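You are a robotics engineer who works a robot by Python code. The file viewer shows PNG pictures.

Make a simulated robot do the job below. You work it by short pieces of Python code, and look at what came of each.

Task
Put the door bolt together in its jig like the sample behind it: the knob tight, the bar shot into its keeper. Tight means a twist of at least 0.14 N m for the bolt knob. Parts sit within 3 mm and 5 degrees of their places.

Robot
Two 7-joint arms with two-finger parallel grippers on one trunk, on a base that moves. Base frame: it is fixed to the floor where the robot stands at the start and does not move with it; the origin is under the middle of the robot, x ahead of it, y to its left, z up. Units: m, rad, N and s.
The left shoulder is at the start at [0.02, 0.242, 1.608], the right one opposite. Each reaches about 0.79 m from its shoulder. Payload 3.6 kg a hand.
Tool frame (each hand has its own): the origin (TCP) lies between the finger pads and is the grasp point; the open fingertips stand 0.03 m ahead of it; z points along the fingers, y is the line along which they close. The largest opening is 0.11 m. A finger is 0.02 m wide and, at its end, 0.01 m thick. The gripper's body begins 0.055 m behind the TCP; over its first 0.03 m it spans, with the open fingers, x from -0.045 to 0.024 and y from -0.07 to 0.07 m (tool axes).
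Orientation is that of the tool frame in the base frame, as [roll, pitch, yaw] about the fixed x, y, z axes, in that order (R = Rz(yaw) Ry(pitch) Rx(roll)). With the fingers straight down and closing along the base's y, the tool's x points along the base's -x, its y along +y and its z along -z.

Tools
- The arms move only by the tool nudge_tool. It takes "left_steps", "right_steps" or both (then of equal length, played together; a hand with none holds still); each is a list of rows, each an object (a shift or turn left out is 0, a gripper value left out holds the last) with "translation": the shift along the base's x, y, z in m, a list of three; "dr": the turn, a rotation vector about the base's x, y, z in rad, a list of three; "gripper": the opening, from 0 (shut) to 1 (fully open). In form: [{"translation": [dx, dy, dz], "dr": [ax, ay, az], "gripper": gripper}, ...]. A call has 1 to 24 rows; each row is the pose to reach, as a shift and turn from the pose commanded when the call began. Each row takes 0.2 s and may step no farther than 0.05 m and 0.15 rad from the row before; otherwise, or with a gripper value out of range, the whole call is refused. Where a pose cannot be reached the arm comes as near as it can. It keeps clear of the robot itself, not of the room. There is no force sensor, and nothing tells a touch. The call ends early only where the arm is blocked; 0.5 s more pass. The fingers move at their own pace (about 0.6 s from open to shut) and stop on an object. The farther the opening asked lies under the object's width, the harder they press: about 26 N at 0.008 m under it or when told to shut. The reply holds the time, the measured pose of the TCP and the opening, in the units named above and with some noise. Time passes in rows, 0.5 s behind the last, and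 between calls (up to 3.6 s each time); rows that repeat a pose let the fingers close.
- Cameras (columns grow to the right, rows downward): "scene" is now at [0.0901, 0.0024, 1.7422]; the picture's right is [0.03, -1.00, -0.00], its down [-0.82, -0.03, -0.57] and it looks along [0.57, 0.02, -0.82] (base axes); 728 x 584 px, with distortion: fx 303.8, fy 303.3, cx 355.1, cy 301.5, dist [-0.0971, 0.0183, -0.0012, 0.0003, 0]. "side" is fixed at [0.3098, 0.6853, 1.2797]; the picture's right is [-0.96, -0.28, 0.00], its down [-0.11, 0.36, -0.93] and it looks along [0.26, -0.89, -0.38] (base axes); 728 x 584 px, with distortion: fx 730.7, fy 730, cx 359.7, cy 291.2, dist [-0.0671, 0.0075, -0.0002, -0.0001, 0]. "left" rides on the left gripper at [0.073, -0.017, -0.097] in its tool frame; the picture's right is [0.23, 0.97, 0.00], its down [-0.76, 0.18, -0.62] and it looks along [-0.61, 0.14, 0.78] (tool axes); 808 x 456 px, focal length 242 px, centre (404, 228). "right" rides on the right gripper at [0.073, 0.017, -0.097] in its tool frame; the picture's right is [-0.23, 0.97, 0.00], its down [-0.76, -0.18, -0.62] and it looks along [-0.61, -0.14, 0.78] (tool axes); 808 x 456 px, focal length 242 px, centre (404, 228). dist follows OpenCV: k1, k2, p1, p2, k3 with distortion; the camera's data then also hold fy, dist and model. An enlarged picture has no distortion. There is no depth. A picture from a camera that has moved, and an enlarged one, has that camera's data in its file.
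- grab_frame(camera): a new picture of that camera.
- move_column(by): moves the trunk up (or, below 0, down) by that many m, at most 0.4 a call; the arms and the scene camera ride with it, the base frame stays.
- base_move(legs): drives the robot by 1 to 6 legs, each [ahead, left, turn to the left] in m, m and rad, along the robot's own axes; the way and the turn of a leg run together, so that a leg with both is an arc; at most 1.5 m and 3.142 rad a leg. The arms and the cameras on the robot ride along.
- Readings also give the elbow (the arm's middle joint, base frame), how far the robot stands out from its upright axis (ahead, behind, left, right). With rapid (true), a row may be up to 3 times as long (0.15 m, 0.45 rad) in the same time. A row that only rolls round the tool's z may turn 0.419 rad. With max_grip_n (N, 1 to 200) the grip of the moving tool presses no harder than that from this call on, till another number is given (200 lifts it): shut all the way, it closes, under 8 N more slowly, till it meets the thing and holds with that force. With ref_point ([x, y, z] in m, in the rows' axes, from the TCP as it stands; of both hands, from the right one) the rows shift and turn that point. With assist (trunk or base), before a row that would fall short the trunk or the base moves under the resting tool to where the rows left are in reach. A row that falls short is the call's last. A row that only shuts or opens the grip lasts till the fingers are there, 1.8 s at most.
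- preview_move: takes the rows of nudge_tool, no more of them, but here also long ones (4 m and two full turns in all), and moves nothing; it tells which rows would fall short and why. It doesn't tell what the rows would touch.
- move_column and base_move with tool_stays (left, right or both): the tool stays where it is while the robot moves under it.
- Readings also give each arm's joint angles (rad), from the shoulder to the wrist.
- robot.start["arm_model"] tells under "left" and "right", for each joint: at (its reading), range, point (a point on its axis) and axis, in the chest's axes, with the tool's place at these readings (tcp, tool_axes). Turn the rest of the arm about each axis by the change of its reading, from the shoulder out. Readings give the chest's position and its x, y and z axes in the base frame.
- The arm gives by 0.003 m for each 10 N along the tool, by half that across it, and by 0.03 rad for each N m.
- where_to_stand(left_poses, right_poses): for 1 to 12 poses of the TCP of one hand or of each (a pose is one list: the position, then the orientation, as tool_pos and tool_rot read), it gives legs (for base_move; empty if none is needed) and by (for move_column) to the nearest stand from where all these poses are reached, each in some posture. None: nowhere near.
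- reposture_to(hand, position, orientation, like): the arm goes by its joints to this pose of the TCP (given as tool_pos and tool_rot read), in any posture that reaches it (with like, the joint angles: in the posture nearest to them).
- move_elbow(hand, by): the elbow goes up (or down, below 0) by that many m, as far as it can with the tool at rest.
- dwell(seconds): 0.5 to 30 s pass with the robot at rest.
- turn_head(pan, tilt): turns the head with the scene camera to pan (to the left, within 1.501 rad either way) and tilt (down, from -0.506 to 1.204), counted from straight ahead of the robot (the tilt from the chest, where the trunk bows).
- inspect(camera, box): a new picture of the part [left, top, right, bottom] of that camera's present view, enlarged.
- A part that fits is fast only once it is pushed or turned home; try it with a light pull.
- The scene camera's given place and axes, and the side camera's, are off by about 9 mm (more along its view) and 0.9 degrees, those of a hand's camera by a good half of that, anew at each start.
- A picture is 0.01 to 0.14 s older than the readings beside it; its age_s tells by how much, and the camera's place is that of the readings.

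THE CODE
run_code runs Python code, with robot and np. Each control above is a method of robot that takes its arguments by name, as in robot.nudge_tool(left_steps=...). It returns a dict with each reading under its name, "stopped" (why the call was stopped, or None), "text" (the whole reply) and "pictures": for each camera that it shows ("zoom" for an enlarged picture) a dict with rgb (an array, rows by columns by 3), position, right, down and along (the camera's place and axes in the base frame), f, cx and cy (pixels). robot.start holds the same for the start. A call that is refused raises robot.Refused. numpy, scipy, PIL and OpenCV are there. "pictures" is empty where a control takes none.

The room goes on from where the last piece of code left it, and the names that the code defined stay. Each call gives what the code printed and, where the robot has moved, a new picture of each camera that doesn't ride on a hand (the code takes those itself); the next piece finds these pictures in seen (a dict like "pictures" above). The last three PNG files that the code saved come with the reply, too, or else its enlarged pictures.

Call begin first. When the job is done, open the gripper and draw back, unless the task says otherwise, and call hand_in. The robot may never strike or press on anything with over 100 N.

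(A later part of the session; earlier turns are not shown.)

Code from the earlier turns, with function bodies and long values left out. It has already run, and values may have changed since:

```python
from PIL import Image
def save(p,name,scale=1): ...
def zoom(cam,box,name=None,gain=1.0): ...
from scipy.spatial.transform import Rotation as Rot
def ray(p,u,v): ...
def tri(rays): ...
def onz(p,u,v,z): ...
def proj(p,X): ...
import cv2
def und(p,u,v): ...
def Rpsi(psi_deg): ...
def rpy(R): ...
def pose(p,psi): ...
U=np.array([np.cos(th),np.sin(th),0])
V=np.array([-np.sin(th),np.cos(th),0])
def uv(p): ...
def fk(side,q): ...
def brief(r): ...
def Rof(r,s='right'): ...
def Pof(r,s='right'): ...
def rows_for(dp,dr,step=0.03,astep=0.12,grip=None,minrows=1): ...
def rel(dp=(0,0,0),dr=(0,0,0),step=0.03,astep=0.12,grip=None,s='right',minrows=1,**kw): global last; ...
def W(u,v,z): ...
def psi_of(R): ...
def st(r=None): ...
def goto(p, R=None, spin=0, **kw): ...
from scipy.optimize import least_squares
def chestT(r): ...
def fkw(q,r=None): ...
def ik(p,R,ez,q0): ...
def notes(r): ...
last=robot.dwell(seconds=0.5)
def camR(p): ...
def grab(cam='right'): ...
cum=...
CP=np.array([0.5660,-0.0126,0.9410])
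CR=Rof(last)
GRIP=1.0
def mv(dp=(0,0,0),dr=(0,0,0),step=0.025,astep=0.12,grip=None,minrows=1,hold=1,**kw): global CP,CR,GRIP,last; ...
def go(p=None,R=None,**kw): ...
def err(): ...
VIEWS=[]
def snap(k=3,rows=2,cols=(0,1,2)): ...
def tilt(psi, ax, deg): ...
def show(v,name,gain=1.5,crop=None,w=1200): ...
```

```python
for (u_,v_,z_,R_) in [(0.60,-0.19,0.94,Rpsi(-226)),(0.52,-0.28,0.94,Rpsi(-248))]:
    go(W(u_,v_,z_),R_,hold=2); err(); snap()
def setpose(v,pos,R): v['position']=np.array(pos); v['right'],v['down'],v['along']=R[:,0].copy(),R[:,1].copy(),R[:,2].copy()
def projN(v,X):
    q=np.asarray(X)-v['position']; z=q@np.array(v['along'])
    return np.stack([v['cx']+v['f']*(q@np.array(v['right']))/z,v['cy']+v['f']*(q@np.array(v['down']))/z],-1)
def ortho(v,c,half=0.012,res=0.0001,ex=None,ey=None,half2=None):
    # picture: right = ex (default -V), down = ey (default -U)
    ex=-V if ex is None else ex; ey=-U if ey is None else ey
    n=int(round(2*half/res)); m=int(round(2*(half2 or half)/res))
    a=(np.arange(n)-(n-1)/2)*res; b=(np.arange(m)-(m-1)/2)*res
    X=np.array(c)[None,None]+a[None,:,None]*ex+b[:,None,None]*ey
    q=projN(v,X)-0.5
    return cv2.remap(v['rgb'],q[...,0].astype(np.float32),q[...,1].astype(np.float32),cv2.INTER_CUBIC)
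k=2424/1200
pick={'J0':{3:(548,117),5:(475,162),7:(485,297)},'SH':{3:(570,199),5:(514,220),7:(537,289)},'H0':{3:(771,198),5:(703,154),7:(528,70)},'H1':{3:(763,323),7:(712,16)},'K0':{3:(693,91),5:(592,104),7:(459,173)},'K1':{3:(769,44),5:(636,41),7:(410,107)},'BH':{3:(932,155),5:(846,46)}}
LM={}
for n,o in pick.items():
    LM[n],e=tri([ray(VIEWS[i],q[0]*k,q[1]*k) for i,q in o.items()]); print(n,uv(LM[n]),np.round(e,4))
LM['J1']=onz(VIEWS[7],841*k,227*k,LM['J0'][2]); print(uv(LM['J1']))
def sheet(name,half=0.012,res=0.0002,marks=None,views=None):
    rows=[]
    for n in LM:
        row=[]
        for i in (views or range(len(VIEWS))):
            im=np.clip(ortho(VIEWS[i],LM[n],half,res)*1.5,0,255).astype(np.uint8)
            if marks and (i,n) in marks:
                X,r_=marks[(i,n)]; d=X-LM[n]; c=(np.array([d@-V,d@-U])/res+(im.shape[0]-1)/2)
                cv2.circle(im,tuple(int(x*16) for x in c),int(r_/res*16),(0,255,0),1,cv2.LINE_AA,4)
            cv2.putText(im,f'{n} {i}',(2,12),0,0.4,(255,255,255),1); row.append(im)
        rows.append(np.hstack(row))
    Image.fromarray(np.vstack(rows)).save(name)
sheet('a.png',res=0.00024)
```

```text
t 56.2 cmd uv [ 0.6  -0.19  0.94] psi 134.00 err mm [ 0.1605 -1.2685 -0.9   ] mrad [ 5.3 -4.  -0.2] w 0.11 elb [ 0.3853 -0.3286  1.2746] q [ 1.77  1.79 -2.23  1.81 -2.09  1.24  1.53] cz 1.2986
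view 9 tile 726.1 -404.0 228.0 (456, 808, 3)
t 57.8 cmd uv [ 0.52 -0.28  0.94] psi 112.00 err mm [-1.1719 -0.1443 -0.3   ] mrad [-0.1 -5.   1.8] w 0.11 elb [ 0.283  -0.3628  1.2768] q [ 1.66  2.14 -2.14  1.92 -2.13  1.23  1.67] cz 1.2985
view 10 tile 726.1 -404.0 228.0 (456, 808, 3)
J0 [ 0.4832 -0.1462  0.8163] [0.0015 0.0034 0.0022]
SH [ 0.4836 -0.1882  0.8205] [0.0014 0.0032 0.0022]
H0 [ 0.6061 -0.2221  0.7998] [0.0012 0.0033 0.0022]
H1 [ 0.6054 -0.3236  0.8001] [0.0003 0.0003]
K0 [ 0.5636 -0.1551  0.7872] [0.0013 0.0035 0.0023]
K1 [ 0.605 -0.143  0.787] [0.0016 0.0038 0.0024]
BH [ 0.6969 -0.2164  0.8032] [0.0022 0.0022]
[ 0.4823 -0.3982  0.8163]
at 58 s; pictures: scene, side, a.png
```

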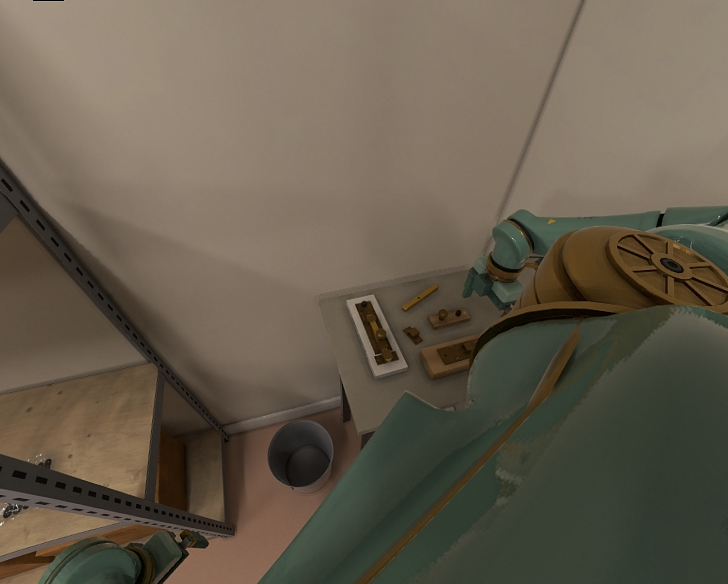

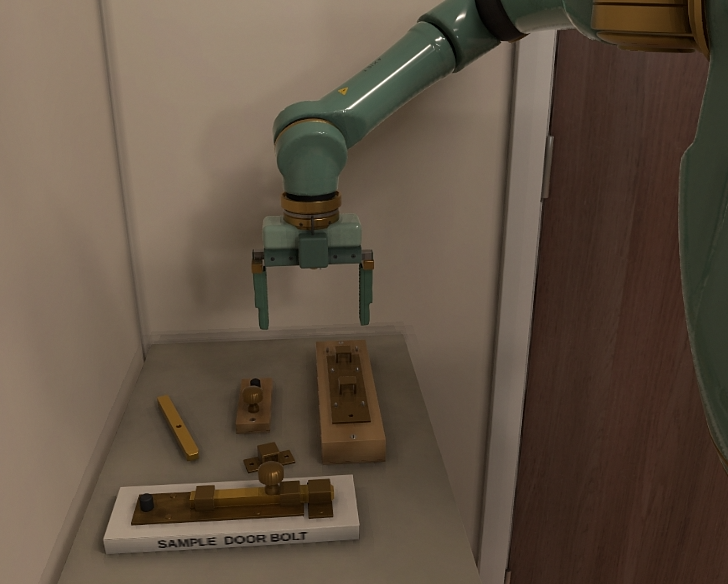

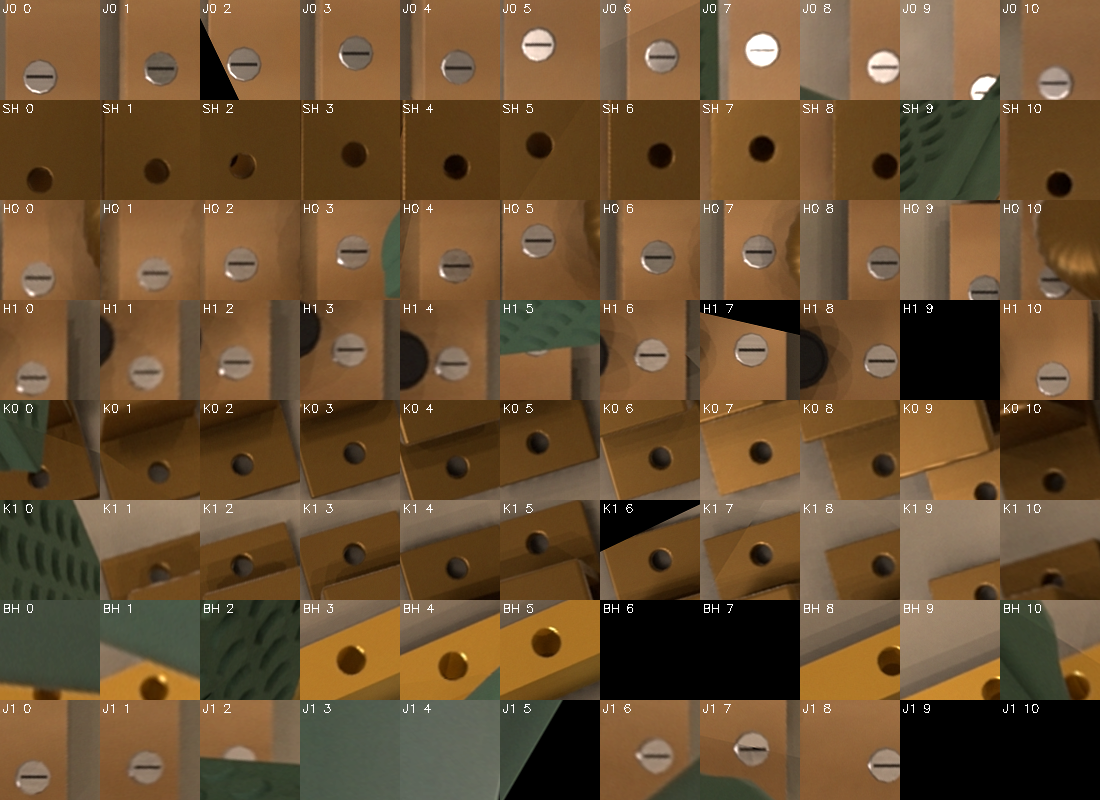

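```python
PK={'J0':{0:(40,76),1:(61,68),2:(44,64),3:(56,53),4:(58,67),5:(38,45),6:(61,57),7:(62,49),8:(83,67),10:(55,83)},
'SH':{0:(39,80),1:(57,71),2:(43,66),3:(54,54),4:(56,67),5:(39,45),6:(60,55),7:(62,48),8:(84,66),10:(59,84)},
'H0':{0:(38,78),1:(55,73),2:(41,63),3:(53,52),4:(56,66),5:(38,41),6:(58,57),7:(59,52),8:(84,62)},
'H1':{0:(33,78),1:(47,72),2:(37,62),3:(51,50),4:(54,64),6:(52,55),7:(51,50),8:(81,61),10:(53,78)},
'K0':{1:(58,72),2:(43,64),3:(54,53),4:(57,66),5:(38,42),6:(60,58),7:(61,52),8:(84,65),9:(86,92),10:(53,82)},
'K1':{2:(43,66),3:(54,54),4:(57,68),5:(37,43),6:(59,60),7:(61,54),8:(83,66)},
'BH':{1:(54,89),3:(51,60),4:(53,66),5:(46,42),8:(91,61)},
'J1':{0:(34,77),1:(47,67),6:(57,56),7:(53,49),8:(85,65)}}
OBS={}
for n,o in PK.items():
    for i,q in o.items():
        X=LM[n]-V*(q[0]-49.5)*0.00024-U*(q[1]-49.5)*0.00024
        OBS[(i,n)]=projN(VIEWS[i],X)
# nominal hand-eye from readings
offs=np.array([v['RR'].T@(v['pos0']-v['RP']) for v in VIEWS]); print(offs.mean(0),offs.std(0))
Rn=Rot.from_matrix([v['RR'].T@v['R0'] for v in VIEWS]).mean().as_matrix(); print(Rn.T)
tn=offs.mean(0)
def toolprior(v):
    # tool pose estimate: mean of commanded, reading and camera data
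    Rt2=v['R0']@Rn.T; Rt=Rot.from_matrix([Rt2,Rt2,v['RR']]).mean().as_matrix()
    p=(v['CP']+v['RP']+(v['pos0']-Rt2@tn))/3
    return p,Rt
HE_t=tn.copy(); HE_R=Rn.copy(); FS=1.0
def BA(free_f=False,sig=0.5,verbose=True):
    global HE_t,HE_R,FS
    names=list(LM); vs=sorted({i for i,n in OBS}); pri={i:toolprior(VIEWS[i]) for i in vs}
    def unpack(x):
        t=tn+x[:3]*1e-3; R=Rn@Rot.from_rotvec(x[3:6]*1e-3).as_matrix(); fs=1+x[6]*1e-3
        L={n:x[7+3*j:10+3*j]*1e-3 for j,n in enumerate(names)}; o=7+3*len(names); T={}
        for j,i in enumerate(vs):
            d=x[o+6*j:o+6*j+6]; T[i]=(pri[i][0]+d[:3]*1e-3,Rot.from_rotvec(d[3:]*1e-3).as_matrix()@pri[i][1])
        return t,R,fs,L,T,o
    def f(x):
        t,R,fs,L,T,o=unpack(x); res=[]
        for (i,n),q in OBS.items():
            v=VIEWS[i]; p,Rt=T[i]; c=(Rt@R).T@(L[n]-p-Rt@t); f0=v.get('f0',v['f'])
            res+=list((np.array([v['cx'],v['cy']])+f0*fs*c[:2]/c[2]-q)/sig)
        d=x[o:].reshape(-1,6)
        return np.r_[res,(d[:,:3]/0.45).ravel(),(d[:,3:]/1.5).ravel(),x[:3]/6,x[3:6]/10,x[6]/(10 if free_f else 0.01)]
    x0=np.r_[np.zeros(7),np.concatenate([LM[n]*1e3 for n in names]),np.zeros(6*len(vs))]
    s=least_squares(f,x0,loss='soft_l1',f_scale=2.0); t,R,fs,L,T,o=unpack(s.x)
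    cov=np.linalg.inv(s.jac.T@s.jac); HE_t,HE_R,FS=t,R,fs
    for n in names: LM[n]=L[n]
    for i in vs:
        v=VIEWS[i]; v['TP'],v['TR']=T[i]; setpose(v,T[i][0]+T[i][1]@t,T[i][1]@R); v['f0']=v.get('f0',v['f']); v['f']=v['f0']*fs
    rr=s.fun[:2*len(OBS)].reshape(-1,2)*sig
    if verbose:
        print('HE d',s.x[:7],'sd',np.sqrt(np.diag(cov))[:7],'rms px',np.sqrt((rr**2).mean()))
        print('pose dev rms',np.sqrt((s.x[o:].reshape(-1,6)**2).mean(0)))
        for n in names: print(n,uv(LM[n])*1000)
        print('worst',[(k_,np.round(r_,1)) for k_,r_ in zip(OBS,rr) if np.linalg.norm(r_)>3*sig])
BA(sig=1.0)
from scipy.ndimage import map_coordinates,gaussian_filter
def circfit(v,c,r0,res=0.0001,search=0.0008,fixr=False):
    half=r0+search+0.0015; im=ortho(v,c,half,res).astype(float); n=im.shape[0]; c0=(n-1)/2
    im=gaussian_filter(im,(1.2,1.2,0)); gy,gx=np.gradient(im,axis=(0,1)); an=np.linspace(0,2*np.pi,72,endpoint=False); ca,sa=np.cos(an),np.sin(an)
    def score(x):
        xs=c0+x[0]+x[2]*ca; ys=c0+x[1]+x[2]*sa
        g=np.stack([map_coordinates(gx[...,k],[ys,xs],order=1)*ca+map_coordinates(gy[...,k],[ys,xs],order=1)*sa for k in range(3)],-1)
        g=np.stack([g.mean(-1),(g[:,0]-g[:,2])*1.5],-1)
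        return -np.sqrt(np.linalg.norm(g,axis=1)+0.05).mean()
    S_=int(search/res); best=min(((score((i,j,r0/res)),i,j) for i in range(-S_,S_+1,2) for j in range(-S_,S_+1,2)))
    from scipy.optimize import minimize
    if fixr:
        x0=np.array(best[1:],float); s=minimize(lambda x:score((x[0],x[1],r0/res)),x0,method='Nelder-Mead',options={'initial_simplex':np.vstack([x0,x0+np.eye(2)]),'xatol':0.03}); x=np.r_[s.x,r0/res]
    else:
        x0=np.array([best[1],best[2],r0/res]); s=minimize(score,x0,method='Nelder-Mead',options={'initial_simplex':np.vstack([x0,x0+np.eye(3)]),'xatol':0.03}); x=s.x
    return np.array(c)-V*x[0]*res-U*x[1]*res,x[2]*res,-s.fun
RAD={'J0':.004,'J1':.004,'H0':.004,'H1':.004,'SH':.0031,'K0':.0027,'K1':.0027,'BH':.0034}
marks={}
for (i,n) in list(OBS):
    X,r_,s_=circfit(VIEWS[i],LM[n],RAD[n]); marks[(i,n)]=(X,r_); OBS[(i,n)]=projN(VIEWS[i],X)
for n in LM: print(n,np.round([marks[k_][1]*1000 for k_ in marks if k_[1]==n],2))
sheet('a.png',0.006,0.00012,marks)
BA(sig=0.5)
```

```text
[ 0.0728  0.0169 -0.0971] [0.0009 0.0007 0.0007]
[[-0.2274  0.9738 -0.0005]
 [-0.7616 -0.1781 -0.6231]
 [-0.6068 -0.1413  0.7822]]
HE d [-7.791  -2.9915  1.4279  1.1137 -4.5065  4.483   0.    ] sd [0.6306 0.4872 1.6133 1.9742 2.5619 3.2996 0.01  ] rms px 0.30996153378089186
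pose dev rms [0.3203 0.1775 0.1779 0.2688 0.3899 0.5496]
J0 [ 482.6133 -153.1631  829.1575]
SH [ 482.23   -192.2518  831.7777]
H0 [ 597.3735 -224.3888  812.9985]
H1 [ 596.5185 -318.6505  813.3546]
K0 [ 557.7147 -161.5688  801.588 ]
K1 [ 596.2288 -150.4624  801.5906]
BH [ 684.6841 -221.1751  810.9811]
J1 [ 480.5011 -388.2129  828.9047]
worst []
J0 [3.63 3.85 3.81 3.83 3.81 3.47 3.79 3.47 3.47 3.6 ]
SH [2.9  2.86 2.89 2.86 2.73 2.94 2.75 2.88 2.8  2.75]
H0 [3.77 3.88 3.73 3.88 3.9  3.7  3.82 3.77 3.75]
H1 [3.89 3.75 3.84 3.88 3.92 3.65 3.74 3.71 3.82]
K0 [2.39 2.4  2.41 2.6  2.47 2.5  2.54 2.51 2.54 2.59]
K1 [2.41 2.42 2.4  2.45 2.5  2.48 2.44]
BH [3.05 3.24 3.27 3.3  3.29]
J1 [3.84 3.82 3.94 3.87 3.84]
HE d [-7.7956 -3.0119  1.0282  0.9439 -4.3017  3.3233  0.0001] sd [0.4911 0.376  1.5501 1.2301 2.1836 2.9324 0.01  ] rms px 0.21629320915759326
pose dev rms [0.3548 0.2255 0.2124 0.279  0.4642 0.6872]
J0 [ 482.5012 -153.2275  829.5951]
SH [ 482.143  -192.276   832.1462]
H0 [ 597.3987 -224.1892  813.2582]
H1 [ 596.5412 -318.5357  813.4387]
K0 [ 557.5632 -161.504   802.1628]
K1 [ 596.0778 -150.3312  802.0431]
BH [ 684.8525 -221.1029  810.7299]
J1 [ 480.8996 -387.9861  829.2541]
worst []
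at 58 s; pictures: a.png
```

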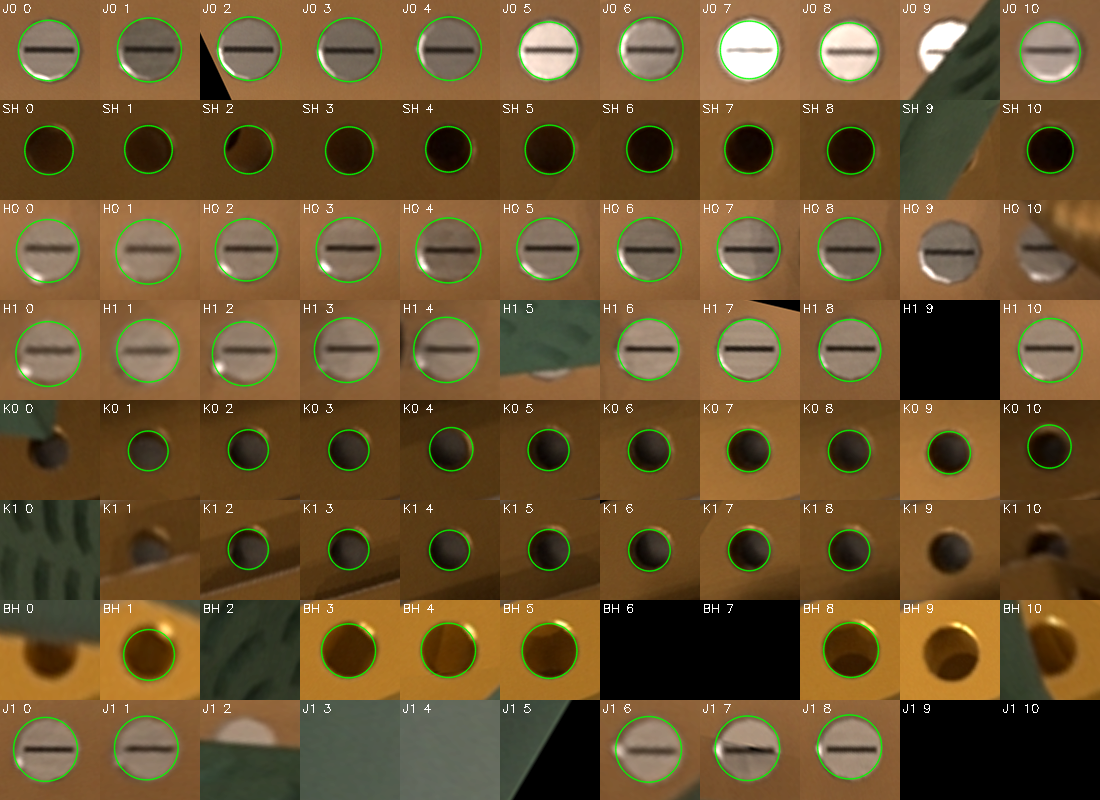

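```python
JA=LM['J1']-LM['J0']; JA[2]=0; JA/=np.linalg.norm(JA); JB=np.cross([0,0,1.],JA); EZ=np.array([0,0,1.])
print('jig heading',np.degrees(np.arctan2(JA[1],JA[0])))
JO=LM['SH'].copy(); JO[2]=0
def J(a,b,z): return JO+JA*a/1000+JB*b/1000+EZ*z/1000
def toJ(p): p=np.asarray(p)-JO; return np.stack([p@JA,p@JB,p[...,2]],-1)*1000
for n in LM: print(n,toJ(LM[n]))
def gridimg(v,c,ex,ey,hx,hy,res,x0=0,y0=0,tick=10,gain=1.6,ysign=-1):
    # mm units; picture right=ex, picture up=ey
    im=np.clip(ortho(v,c,hx/1000,res/1000,ex,-np.array(ey),hy/1000)*gain,0,255).astype(np.uint8).copy(); H_,W_=im.shape[:2]; ov=im.copy()
    for t in np.arange(np.ceil((x0-hx)/tick)*tick,x0+hx,tick):
        x=int(round((t-x0)/res+(W_-1)/2)); cv2.line(ov,(x,0),(x,H_),(0,255,255),1); cv2.putText(im,'%g'%t,(x+2,10),0,0.35,(255,255,255),1); cv2.putText(ov,'%g'%t,(x+2,10),0,0.35,(255,255,255),1)
    for t in np.arange(np.ceil((y0-hy)/tick)*tick,y0+hy,tick):
        y=int(round(-(t-y0)/res+(H_-1)/2)); cv2.line(ov,(0,y),(W_,y),(0,255,255),1); cv2.putText(im,'%g'%t,(2,y-2),0,0.35,(255,255,255),1); cv2.putText(ov,'%g'%t,(2,y-2),0,0.35,(255,255,255),1)
    return cv2.addWeighted(im,0.78,ov,0.22,0)
def jtop(v,a,b,z,ha,hb,res=0.2,**kw): return gridimg(v,J(a,b,z),JA,JB,ha,hb,res,a,b,**kw)
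def sv(name,*ims,h=False): Image.fromarray((np.hstack if h else np.vstack)(ims)).save(name)
sv('a.png',jtop(VIEWS[0],85,0,832.1,120,38),jtop(VIEWS[10],85,0,832.1,120,38))
sv('b.png',jtop(VIEWS[8],85,0,832.1,120,38),jtop(VIEWS[1],85,0,832.1,120,38))
```

```text
jig heading -68.89086516506757
J0 [-39.0501   0.0918 829.5951]
SH [  0.       0.     832.1462]
H0 [ 31.1262 115.4707 813.2582]
H1 [125.4763 115.2569 813.4387]
K0 [-31.2858  75.2085 802.1628]
K1 [-42.7211 113.6461 802.0431]
BH [ 27.4434 202.9014 810.7299]
J1 [195.714    0.0918 829.2541]
at 58 s; pictures: a.png, b.png
```

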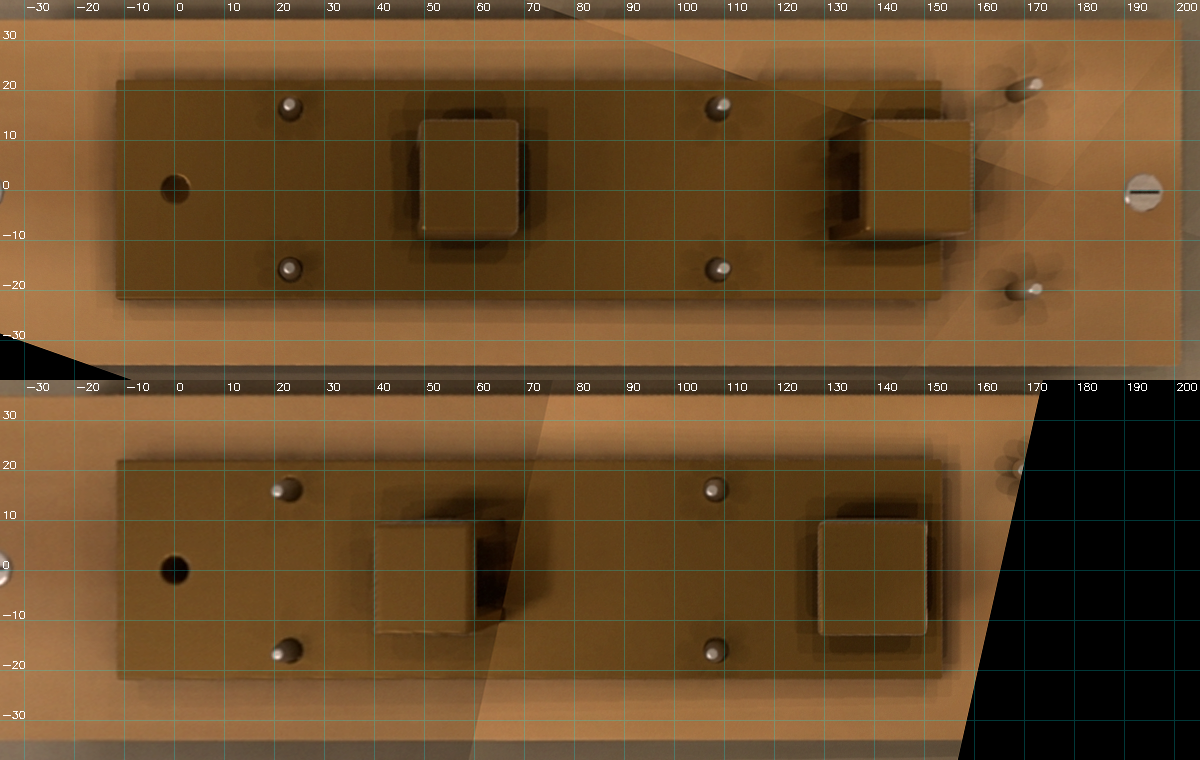

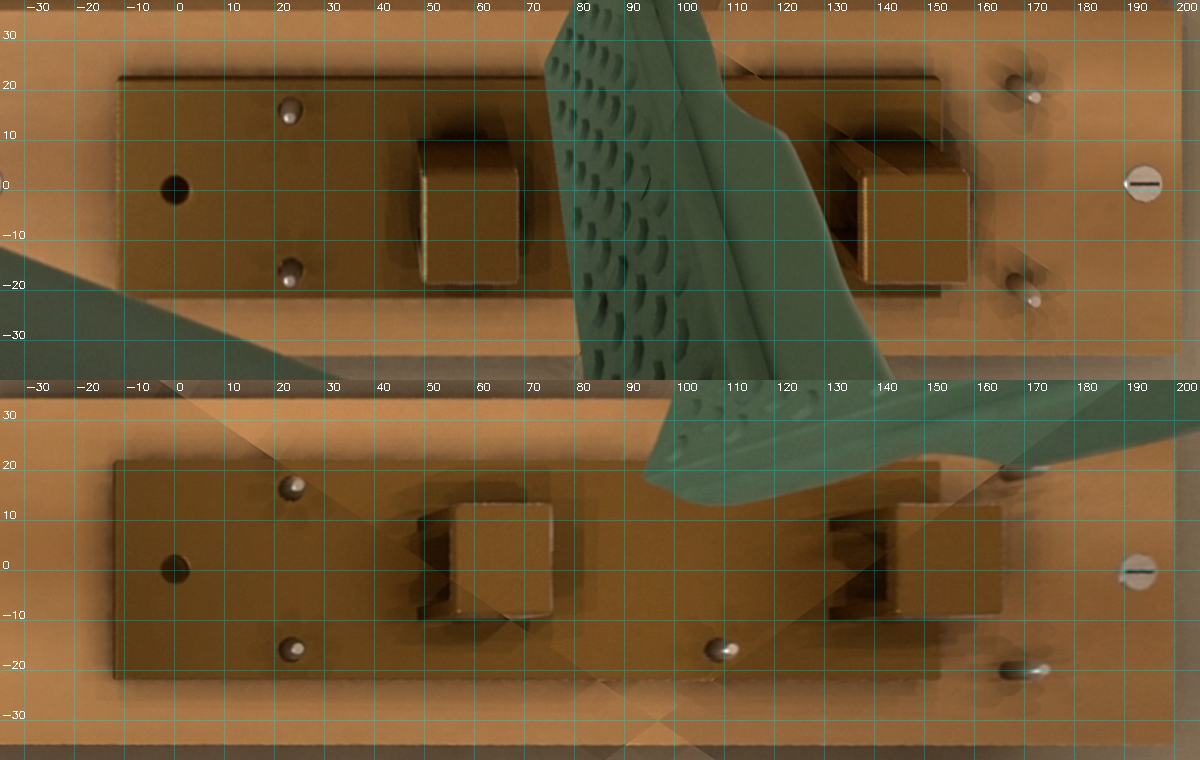

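```python
go(W(0.46,-0.28,0.99),112,hold=1); err()
def sidemosaic(x0,y0,nx,ny,k=6):
    w,h=728/k,584/k; tiles=[]
    for j in range(ny):
        for i in range(nx):
            tiles.append(robot.inspect(camera='side',box=[x0+i*(w-4),y0+j*(h-4),x0+i*(w-4)+w,y0+j*(h-4)+h])['pictures']['zoom'])
    f=tiles[0]['f']; 
    xs=[(-t['cx']/t['f']*f,(728-t['cx'])/t['f']*f) for t in tiles]; ys=[(-t['cy']/t['f']*f,(584-t['cy'])/t['f']*f) for t in tiles]
    X0=min(a for a,b in xs);Y0=min(a for a,b in ys);Wd=int(max(b for a,b in xs)-X0);Hd=int(max(b for a,b in ys)-Y0)
    img=np.zeros((Hd,Wd,3),np.uint8)
    for t in tiles:
        s=f/t['f']; M=np.array([[s,0,-X0-s*t['cx']+0.5*s-0.5],[0,s,-Y0-s*t['cy']+0.5*s-0.5]])
        w_=cv2.warpAffine(t['rgb'],M,(Wd,Hd),flags=cv2.INTER_LINEAR); m=cv2.warpAffine(np.ones(t['rgb'].shape[:2],np.float32),M,(Wd,Hd))>0.999; img[m]=w_[m]
    return dict(rgb=img,f=f,cx=-X0,cy=-Y0,position=np.array(t['position']),right=t['right'],down=t['down'],along=t['along'])
SV=sidemosaic(100,325,3,3); print(SV['rgb'].shape,SV['f'],SV['position'])
im=np.clip(SV['rgb']*1.6,0,255).astype(np.uint8).copy()
for n in LM:
    q=projN(SV,LM[n]); cv2.circle(im,(int(q[0]),int(q[1])),5,(0,255,0),2); cv2.putText(im,n,(int(q[0])+6,int(q[1])),0,1,(0,255,0),2); print(n,q)
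Image.fromarray(cv2.resize(im,None,fx=0.5,fy=0.5,interpolation=cv2.INTER_AREA)).save('a.png')
def trij(picks,z0=832.1):
    X,e=tri([ray(VIEWS[i],*projN(VIEWS[i],J(a,b,z0))) for i,(a,b) in picks.items()]); return toJ(X),np.round(np.array(e)*1000,2)
print(trij({0:(58.85,2.25),10:(50,-1.2),8:(59.1,-7.2),1:(65.3,2.1)}))
print(trij({0:(148.8,2.3),10:(139.7,-1.4),8:(148.4,-7.2),1:(154.8,2.0)}))
print(trij({0:(172.5,-19.8),8:(172,-22.1),1:(174,-20)}),trij({0:(172.5,21),8:(172,18.5)}))
print(trij({0:(23,-15.5),10:(20.5,-16.7),8:(23,-18),1:(24.5,-15.8)}))
```

```text
t 59.2 cmd uv [ 0.46 -0.28  0.99] psi 112.00 err mm [ 0.39   -0.3403 -1.    ] mrad [-0.1 -5.   2.8] w 0.11 elb [ 0.2131 -0.3643  1.3102] q [ 1.52  2.37 -1.98  2.16 -2.16  1.32  1.63] cz 1.299
Traceback (most recent call last):
  File "code22", line 16, in <module>
    SV=sidemosaic(100,325,3,3); print(SV['rgb'].shape,SV['f'],SV['position'])
  File "code22", line 7, in sidemosaic
    tiles.append(robot.inspect(camera='side',box=[x0+i*(w-4),y0+j*(h-4),x0+i*(w-4)+w,y0+j*(h-4)+h])['pictures']['zoom'])
                 ~~~~~~~~~~~~~^^^^^^^^^^^^^^^^^^^^^^^^^^^^^^^^^^^^^^^^^^^^^^^^^^^^^^^^^^^^^^^^^^^^^
Refused: 609.0 is not a number from 0 to 584
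at 59 s; pictures: scene, side, 161_zoom.png, 162_zoom.png, 163_zoom.png
```

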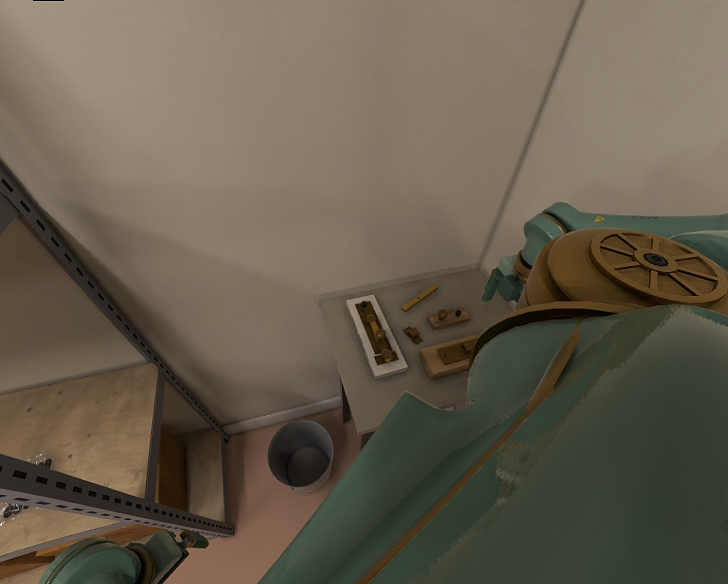

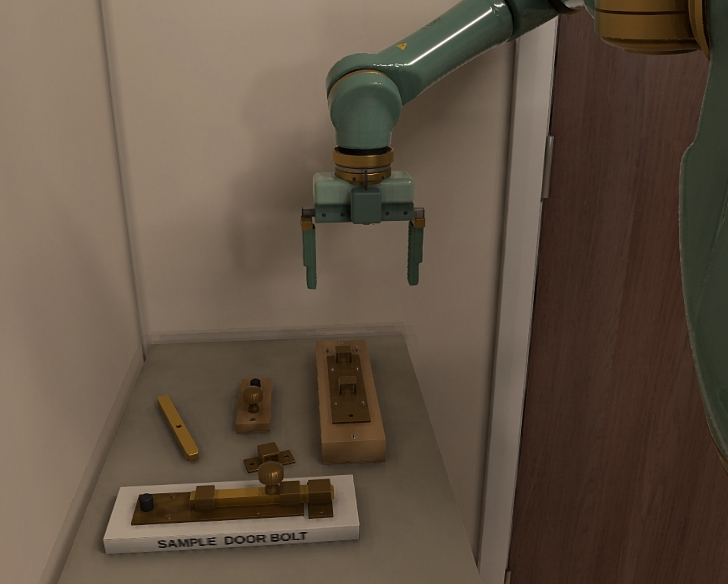

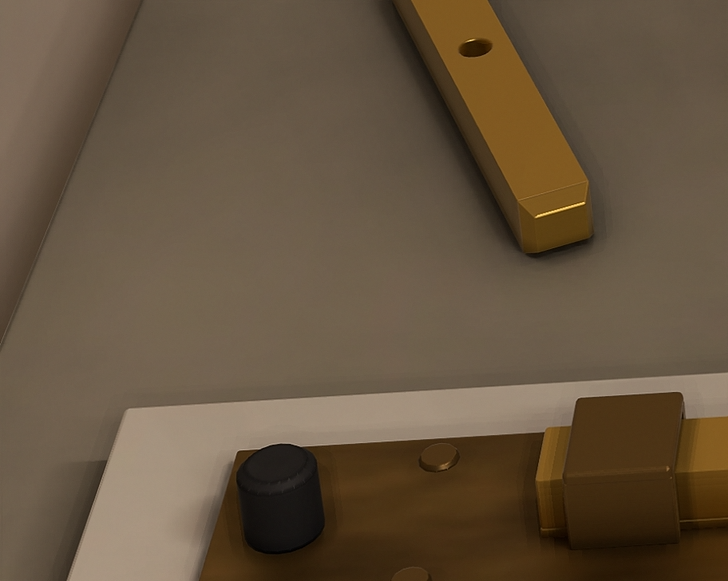

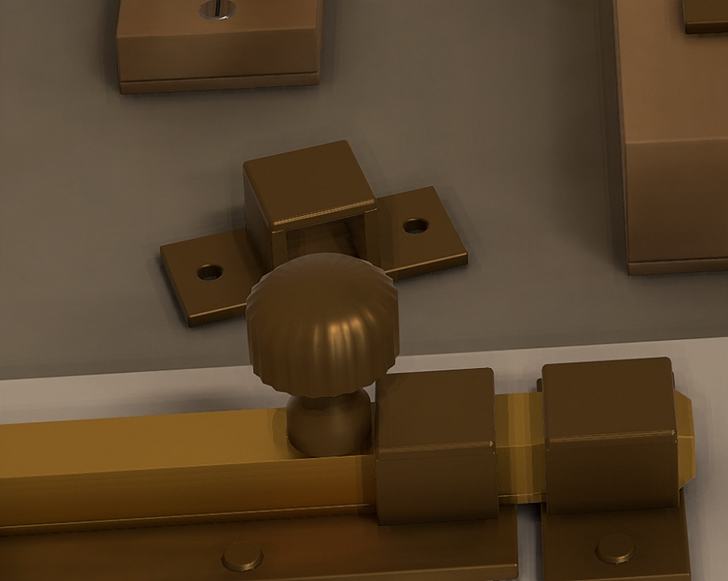

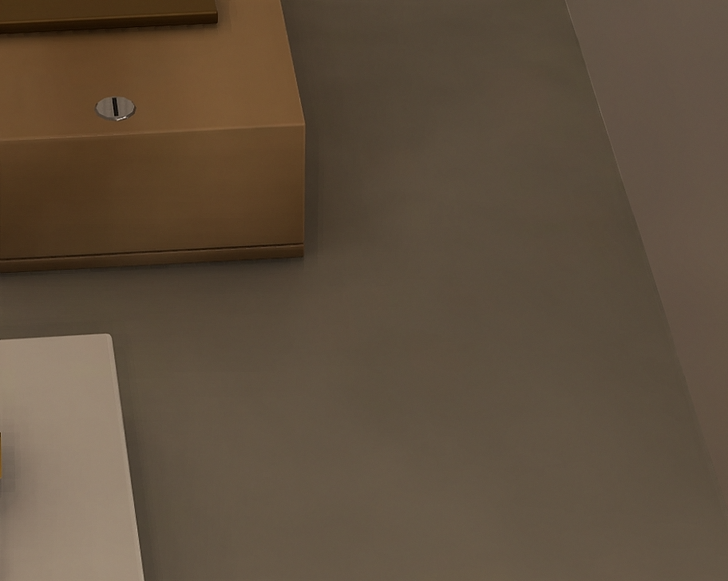

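```python
SV=sidemosaic(100,332,3,2); print(SV['rgb'].shape,SV['f'],SV['position'])
im=np.clip(SV['rgb']*1.6,0,255).astype(np.uint8).copy()
for n in LM:
    q=projN(SV,LM[n]); cv2.circle(im,(int(q[0]),int(q[1])),5,(0,255,0),2); cv2.putText(im,n,(int(q[0])+6,int(q[1])),0,1,(0,255,0),2); print(n,q)
Image.fromarray(cv2.resize(im,None,fx=0.5,fy=0.5,interpolation=cv2.INTER_AREA)).save('a.png')
def trij(picks,z0=832.1):
    X,e=tri([ray(VIEWS[i],*projN(VIEWS[i],J(a,b,z0))) for i,(a,b) in picks.items()]); return toJ(X),np.round(np.array(e)*1000,2)
print(trij({0:(58.85,2.25),10:(50,-1.2),8:(59.1,-7.2),1:(65.3,2.1)}))
print(trij({0:(148.8,2.3),10:(139.7,-1.4),8:(148.4,-7.2),1:(154.8,2.0)}))
print(trij({0:(172.5,-19.8),8:(172,-22.1),1:(174,-20)}),trij({0:(172.5,21),8:(172,18.5)}))
print(trij({0:(23,-15.5),10:(20.5,-16.7),8:(23,-18),1:(24.5,-15.8)}))
```

```text
(1146, 2129, 3) 4293.7 [0.3098 0.6853 1.2797]
J0 [1524.9855  628.8408]
SH [1509.6327  504.8063]
H0 [923.9955 529.111 ]
H1 [946.5879 297.6382]
K0 [1125.4339  748.3333]
K1 [917.0661 795.3589]
BH [479.4398 570.3016]
J1 [1447.0425   73.0826]
(array([ 57.3438,   0.1001, 846.382 ]), array([0.42, 0.47, 0.22, 0.05]))
(array([140.8986,   0.0569, 846.6175]), array([0.38, 0.43, 0.22, 0.03]))
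(array([169.9392, -20.0863, 835.8561]), array([0.09, 0.19, 0.11])) (array([169.8423,  19.9555, 835.9261]), array([0.13, 0.13]))
(array([ 23.135 , -15.9227, 835.967 ]), array([0.12, 0.11, 0.07, 0.12]))
at 59 s; pictures: a.png
```

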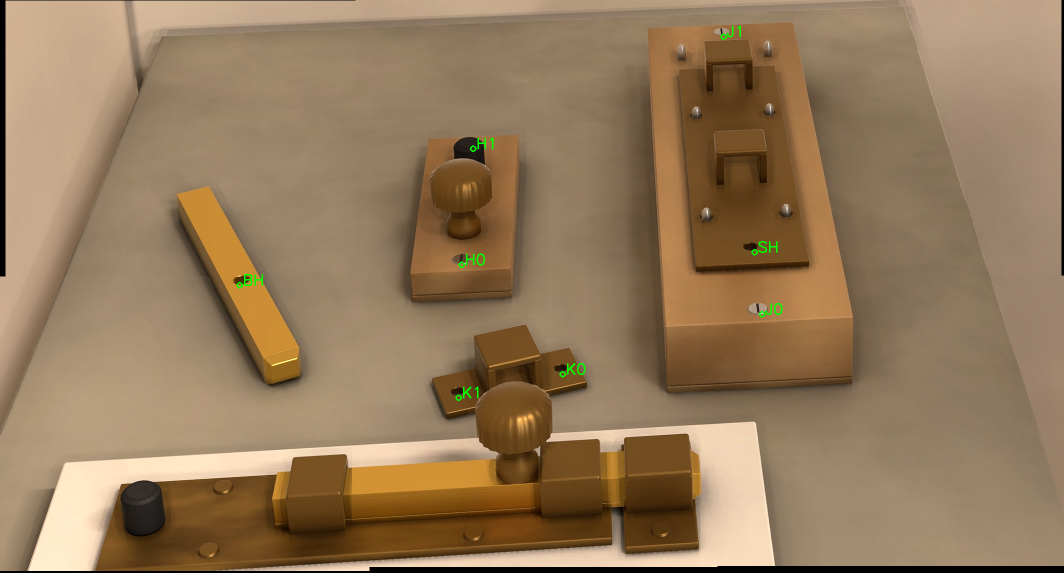

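```python
SV['pos0']=SV['position'].copy(); SV['R0']=camR(SV)
LM['P0']=J(169.9,-20.05,835.9); LM['P1']=J(169.9,20.0,835.9)
def pnp(v,obs,pos0,R0_,sp=9,sr=16,sig=0.7):
    def f(x):
        R=Rot.from_rotvec(x[3:]*1e-3).as_matrix()@R0_; p=pos0+x[:3]*1e-3; res=[]
        for X,q in obs:
            c=R.T@(X-p); res+=list((np.array([v['cx'],v['cy']])+v['f']*c[:2]/c[2]-q)/sig)
        return np.r_[res,x[:3]/sp,x[3:]/sr]
    s=least_squares(f,np.zeros(6),loss='soft_l1',f_scale=2); x=s.x
    return pos0+x[:3]*1e-3,Rot.from_rotvec(x[3:]*1e-3).as_matrix()@R0_,x,s.fun[:-6].reshape(-1,2)*sig
del LM['P0'],LM['P1']
sob={'J0':(1515,617),'SH':(1500,493),'H0':(922,518),'K0':(1123,737),'K1':(915,784),'BH':(479,560),'J1':(1442,63)}
RAD.update({'J0':.0038,'J1':.0038,'H0':.0038,'H1':.0038,'SH':.00285,'K0':.00245,'K1':.00245,'BH':.00325})
for it in range(2):
    p,R,x,rr=pnp(SV,[(LM[n],np.array(q)) for n,q in sob.items()],SV['pos0'],SV['R0']); setpose(SV,p,R); print(x,np.round(rr,1).tolist())
    sob={n:projN(SV,circfit(SV,LM[n],RAD[n],fixr=True)[0]) for n in sob}
p,R,x,rr=pnp(SV,[(LM[n],np.array(q)) for n,q in sob.items()],SV['pos0'],SV['R0']); setpose(SV,p,R); print(x,np.round(rr,1).tolist())
SIDE=(p,R)
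def jfront(v,a,b,z,hb,hz,res=0.08,**kw): return gridimg(v,J(a,b,z),-JB,EZ,hb,hz,res,-b,z,**kw)
sv('a.png',jfront(SV,48.5,0,840,20,16,tick=2,gain=2.2),jfront(SV,131.5,0,840,20,16,tick=2,gain=2.2),h=True)
sv('b.png',jtop(VIEWS[4],25,200,810.7,75,40,0.15,tick=10),jtop(VIEWS[3],25,200,810.7,75,40,0.15,tick=10))
sv('c.png',jtop(VIEWS[7],78,115,813,60,25,0.15),jtop(VIEWS[8],78,115,813,60,25,0.15),jtop(VIEWS[0],78,115,813,60,25,0.15))
```

```text
[-5.0552  2.7147  5.8509  6.6085 -1.6653  1.1611] [[1.0, 0.1], [1.4, 0.6], [-0.7, 0.6], [-2.3, -0.9], [-0.9, -0.7], [1.7, 0.6], [-0.4, -0.4]]
[-6.8138  3.5344  7.1353  7.0609 -2.0466  2.8059] [[-0.3, -0.4], [0.4, 1.0], [0.1, 0.1], [-0.1, -0.5], [0.1, -0.1], [-0.2, 0.2], [-0.0, -0.2]]
[-6.8179  3.5096  7.1455  7.0843 -2.0426  2.8236] [[-0.3, -0.4], [0.4, 1.0], [0.1, 0.1], [-0.1, -0.5], [0.1, -0.0], [-0.3, 0.1], [-0.0, -0.1]]
at 59 s; pictures: a.png, b.png, c.png
```

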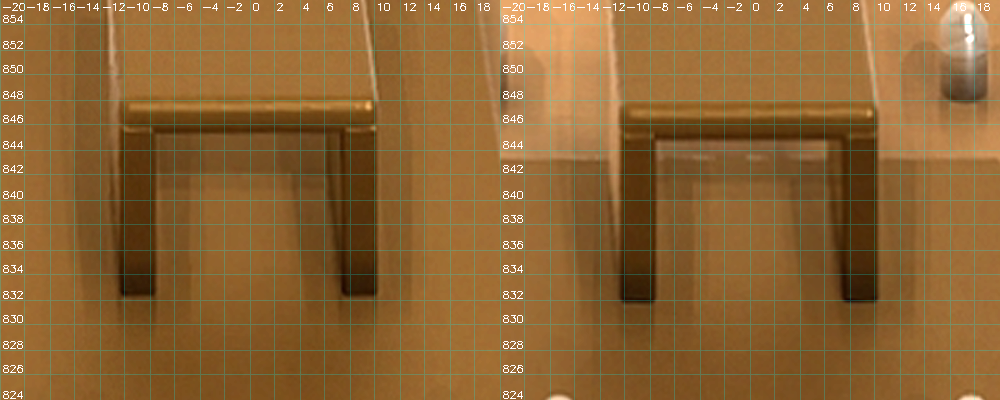

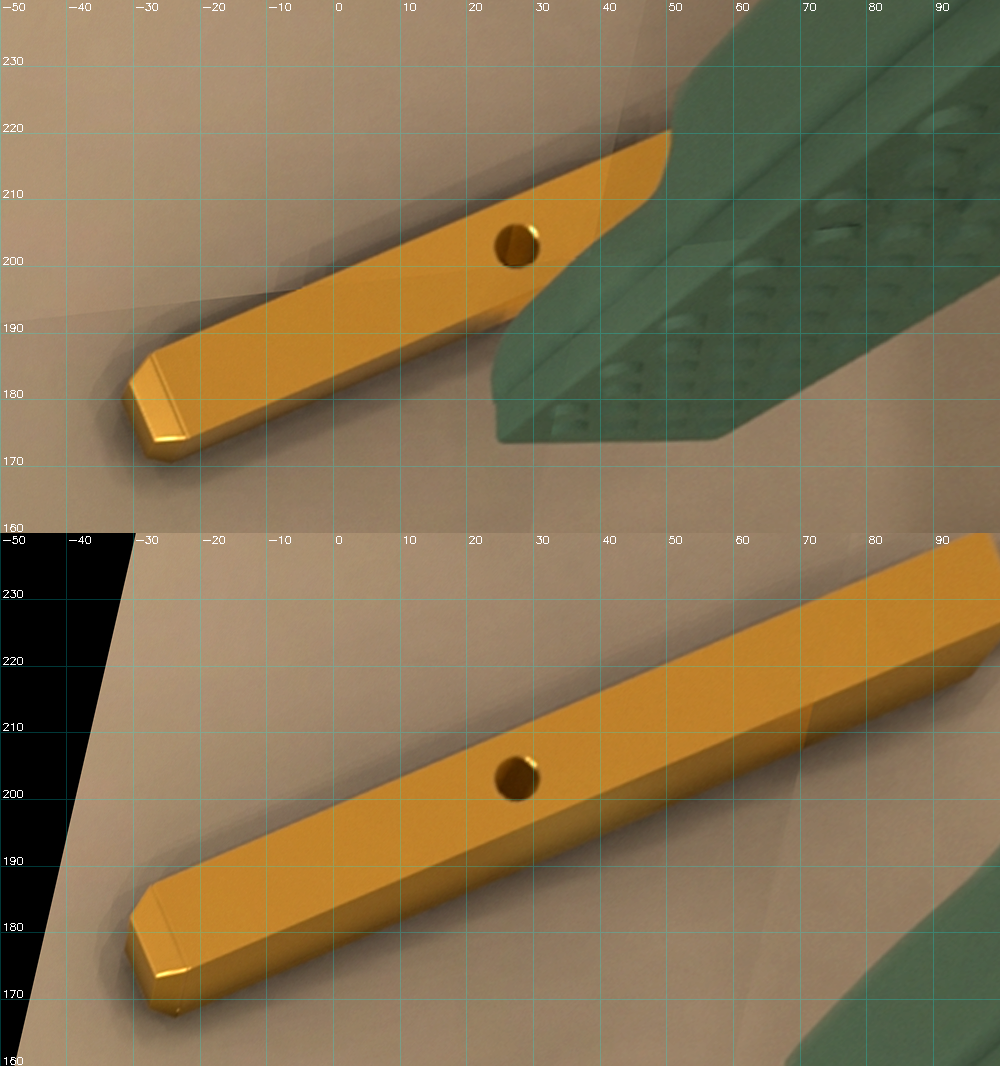

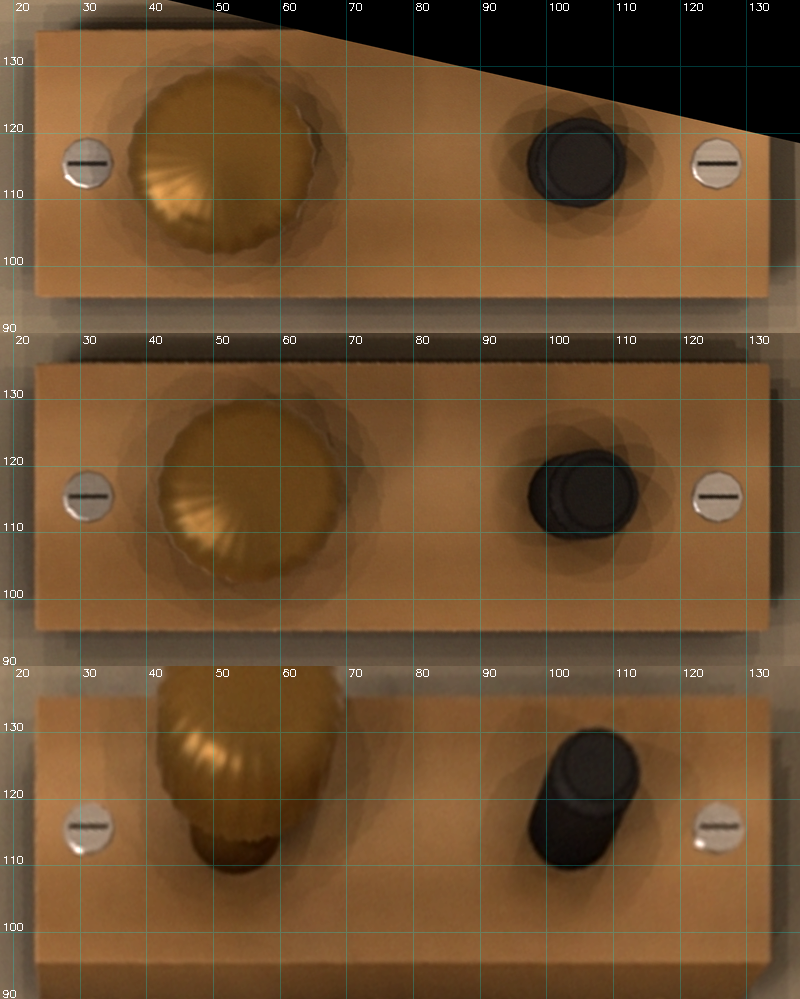

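```python
def toolview(v):
    t=dict(v); setpose(t,HE_t,HE_R); return t
ex_,ey_,ez_=np.eye(3)
tv=toolview(VIEWS[3])
sv('a.png',gridimg(tv,np.array([0,0.055,0.015]),ex_,-ez_,18,22,0.08,0,-15,tick=5,gain=2),gridimg(tv,np.array([0,-0.055,0.015]),ex_,-ez_,18,22,0.08,0,-15,tick=5,gain=2),h=True)
sv('b.png',jfront(SV,53.3,115.4,828,18,22,tick=2,gain=2),jfront(SV,103.3,115.4,828,18,22,tick=2,gain=2),h=True)
KC=(LM['K0']+LM['K1'])/2; KY=LM['K1']-LM['K0']; KY[2]=0; KY/=np.linalg.norm(KY); KX=np.cross(KY,EZ); print(toJ(KC),np.degrees(np.arctan2(KX[1],KX[0])))
ims=[gridimg(VIEWS[i],KC,KY,-KX,32,22,0.15,0,0,tick=5,gain=1.8) for i in [3,4,5,7,9,10]]
sv('c.png',np.hstack(ims[:2]),np.hstack(ims[2:4]),np.hstack(ims[4:]))
```

```text
[-37.0034  94.4273 802.1029] -52.32295085112137
at 59 s; pictures: a.png, b.png, c.png
```

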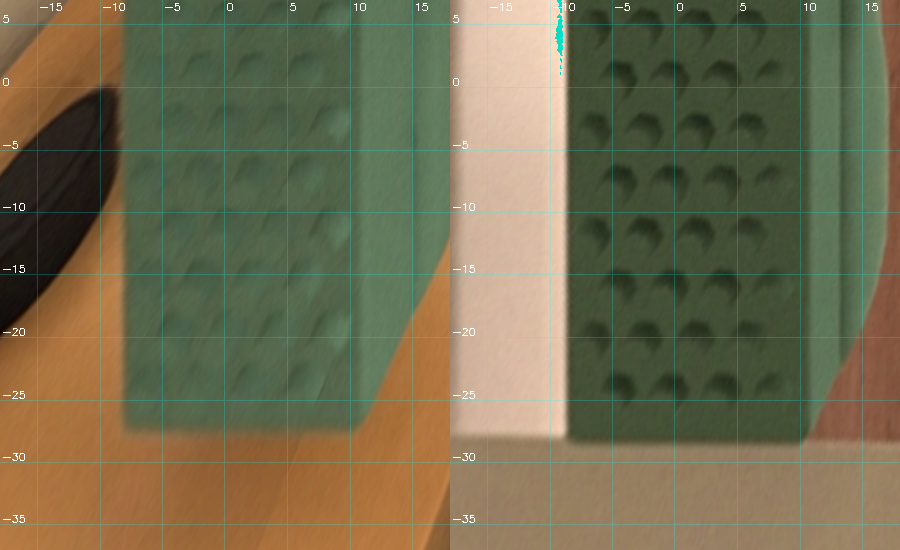

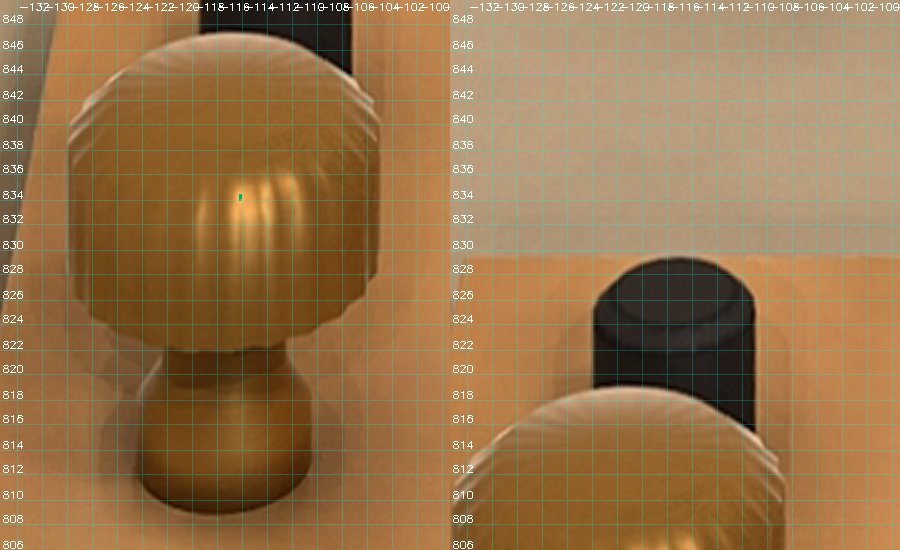

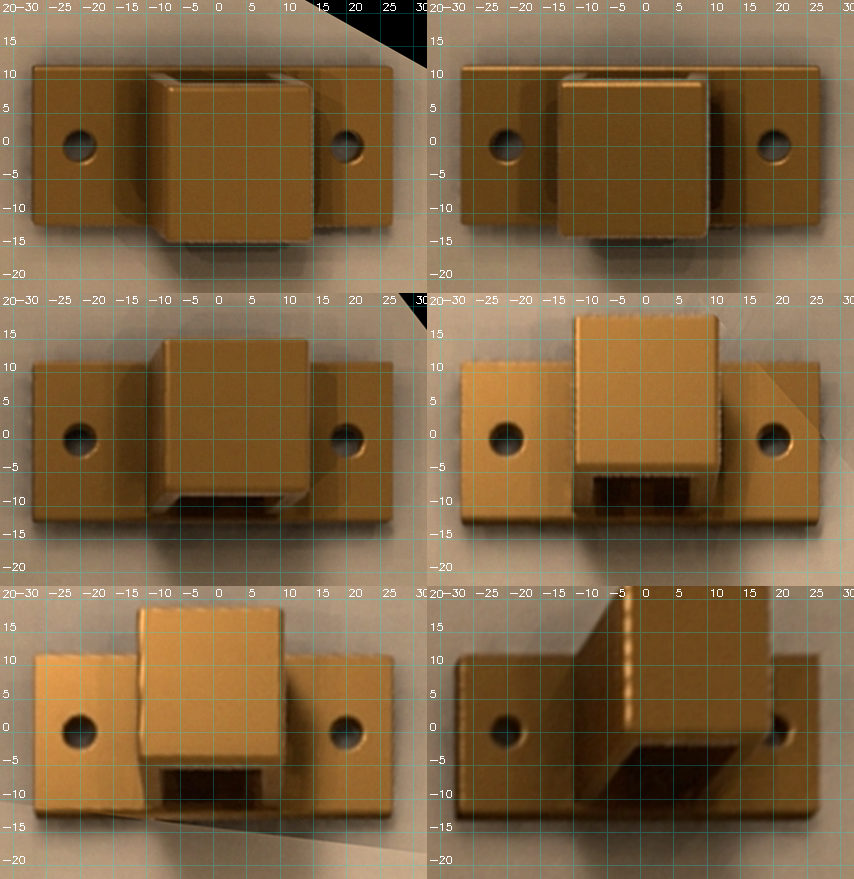

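```python
for i,q in [(5,(1093,335)),(5,(998,5)),(3,(1128,5)),(3,(977,322)),(7,(1022,5)),(7,(915,320))]:
    print(i,uv(onz(VIEWS[i],q[0]*k,q[1]*k,0.799)))
bh=np.radians(134.2); BX=np.array([np.cos(bh),np.sin(bh),0]); BY=np.cross(EZ,BX)
sv('a.png',*[gridimg(VIEWS[i],LM['BH']-BX*0.01,BX,BY,78,13,0.13,-10,0,tick=5,gain=1.6) for i in [3,5,8,9]])
```

```text
5 [ 0.7601 -0.4694  0.799 ]
5 [ 0.7629 -0.2493  0.799 ]
3 [ 0.7638 -0.1748  0.799 ]
3 [ 0.7685 -0.368   0.799 ]
7 [ 0.5659 -0.4728  0.799 ]
7 [ 0.3658 -0.4789  0.799 ]
at 59 s; pictures: a.png
```

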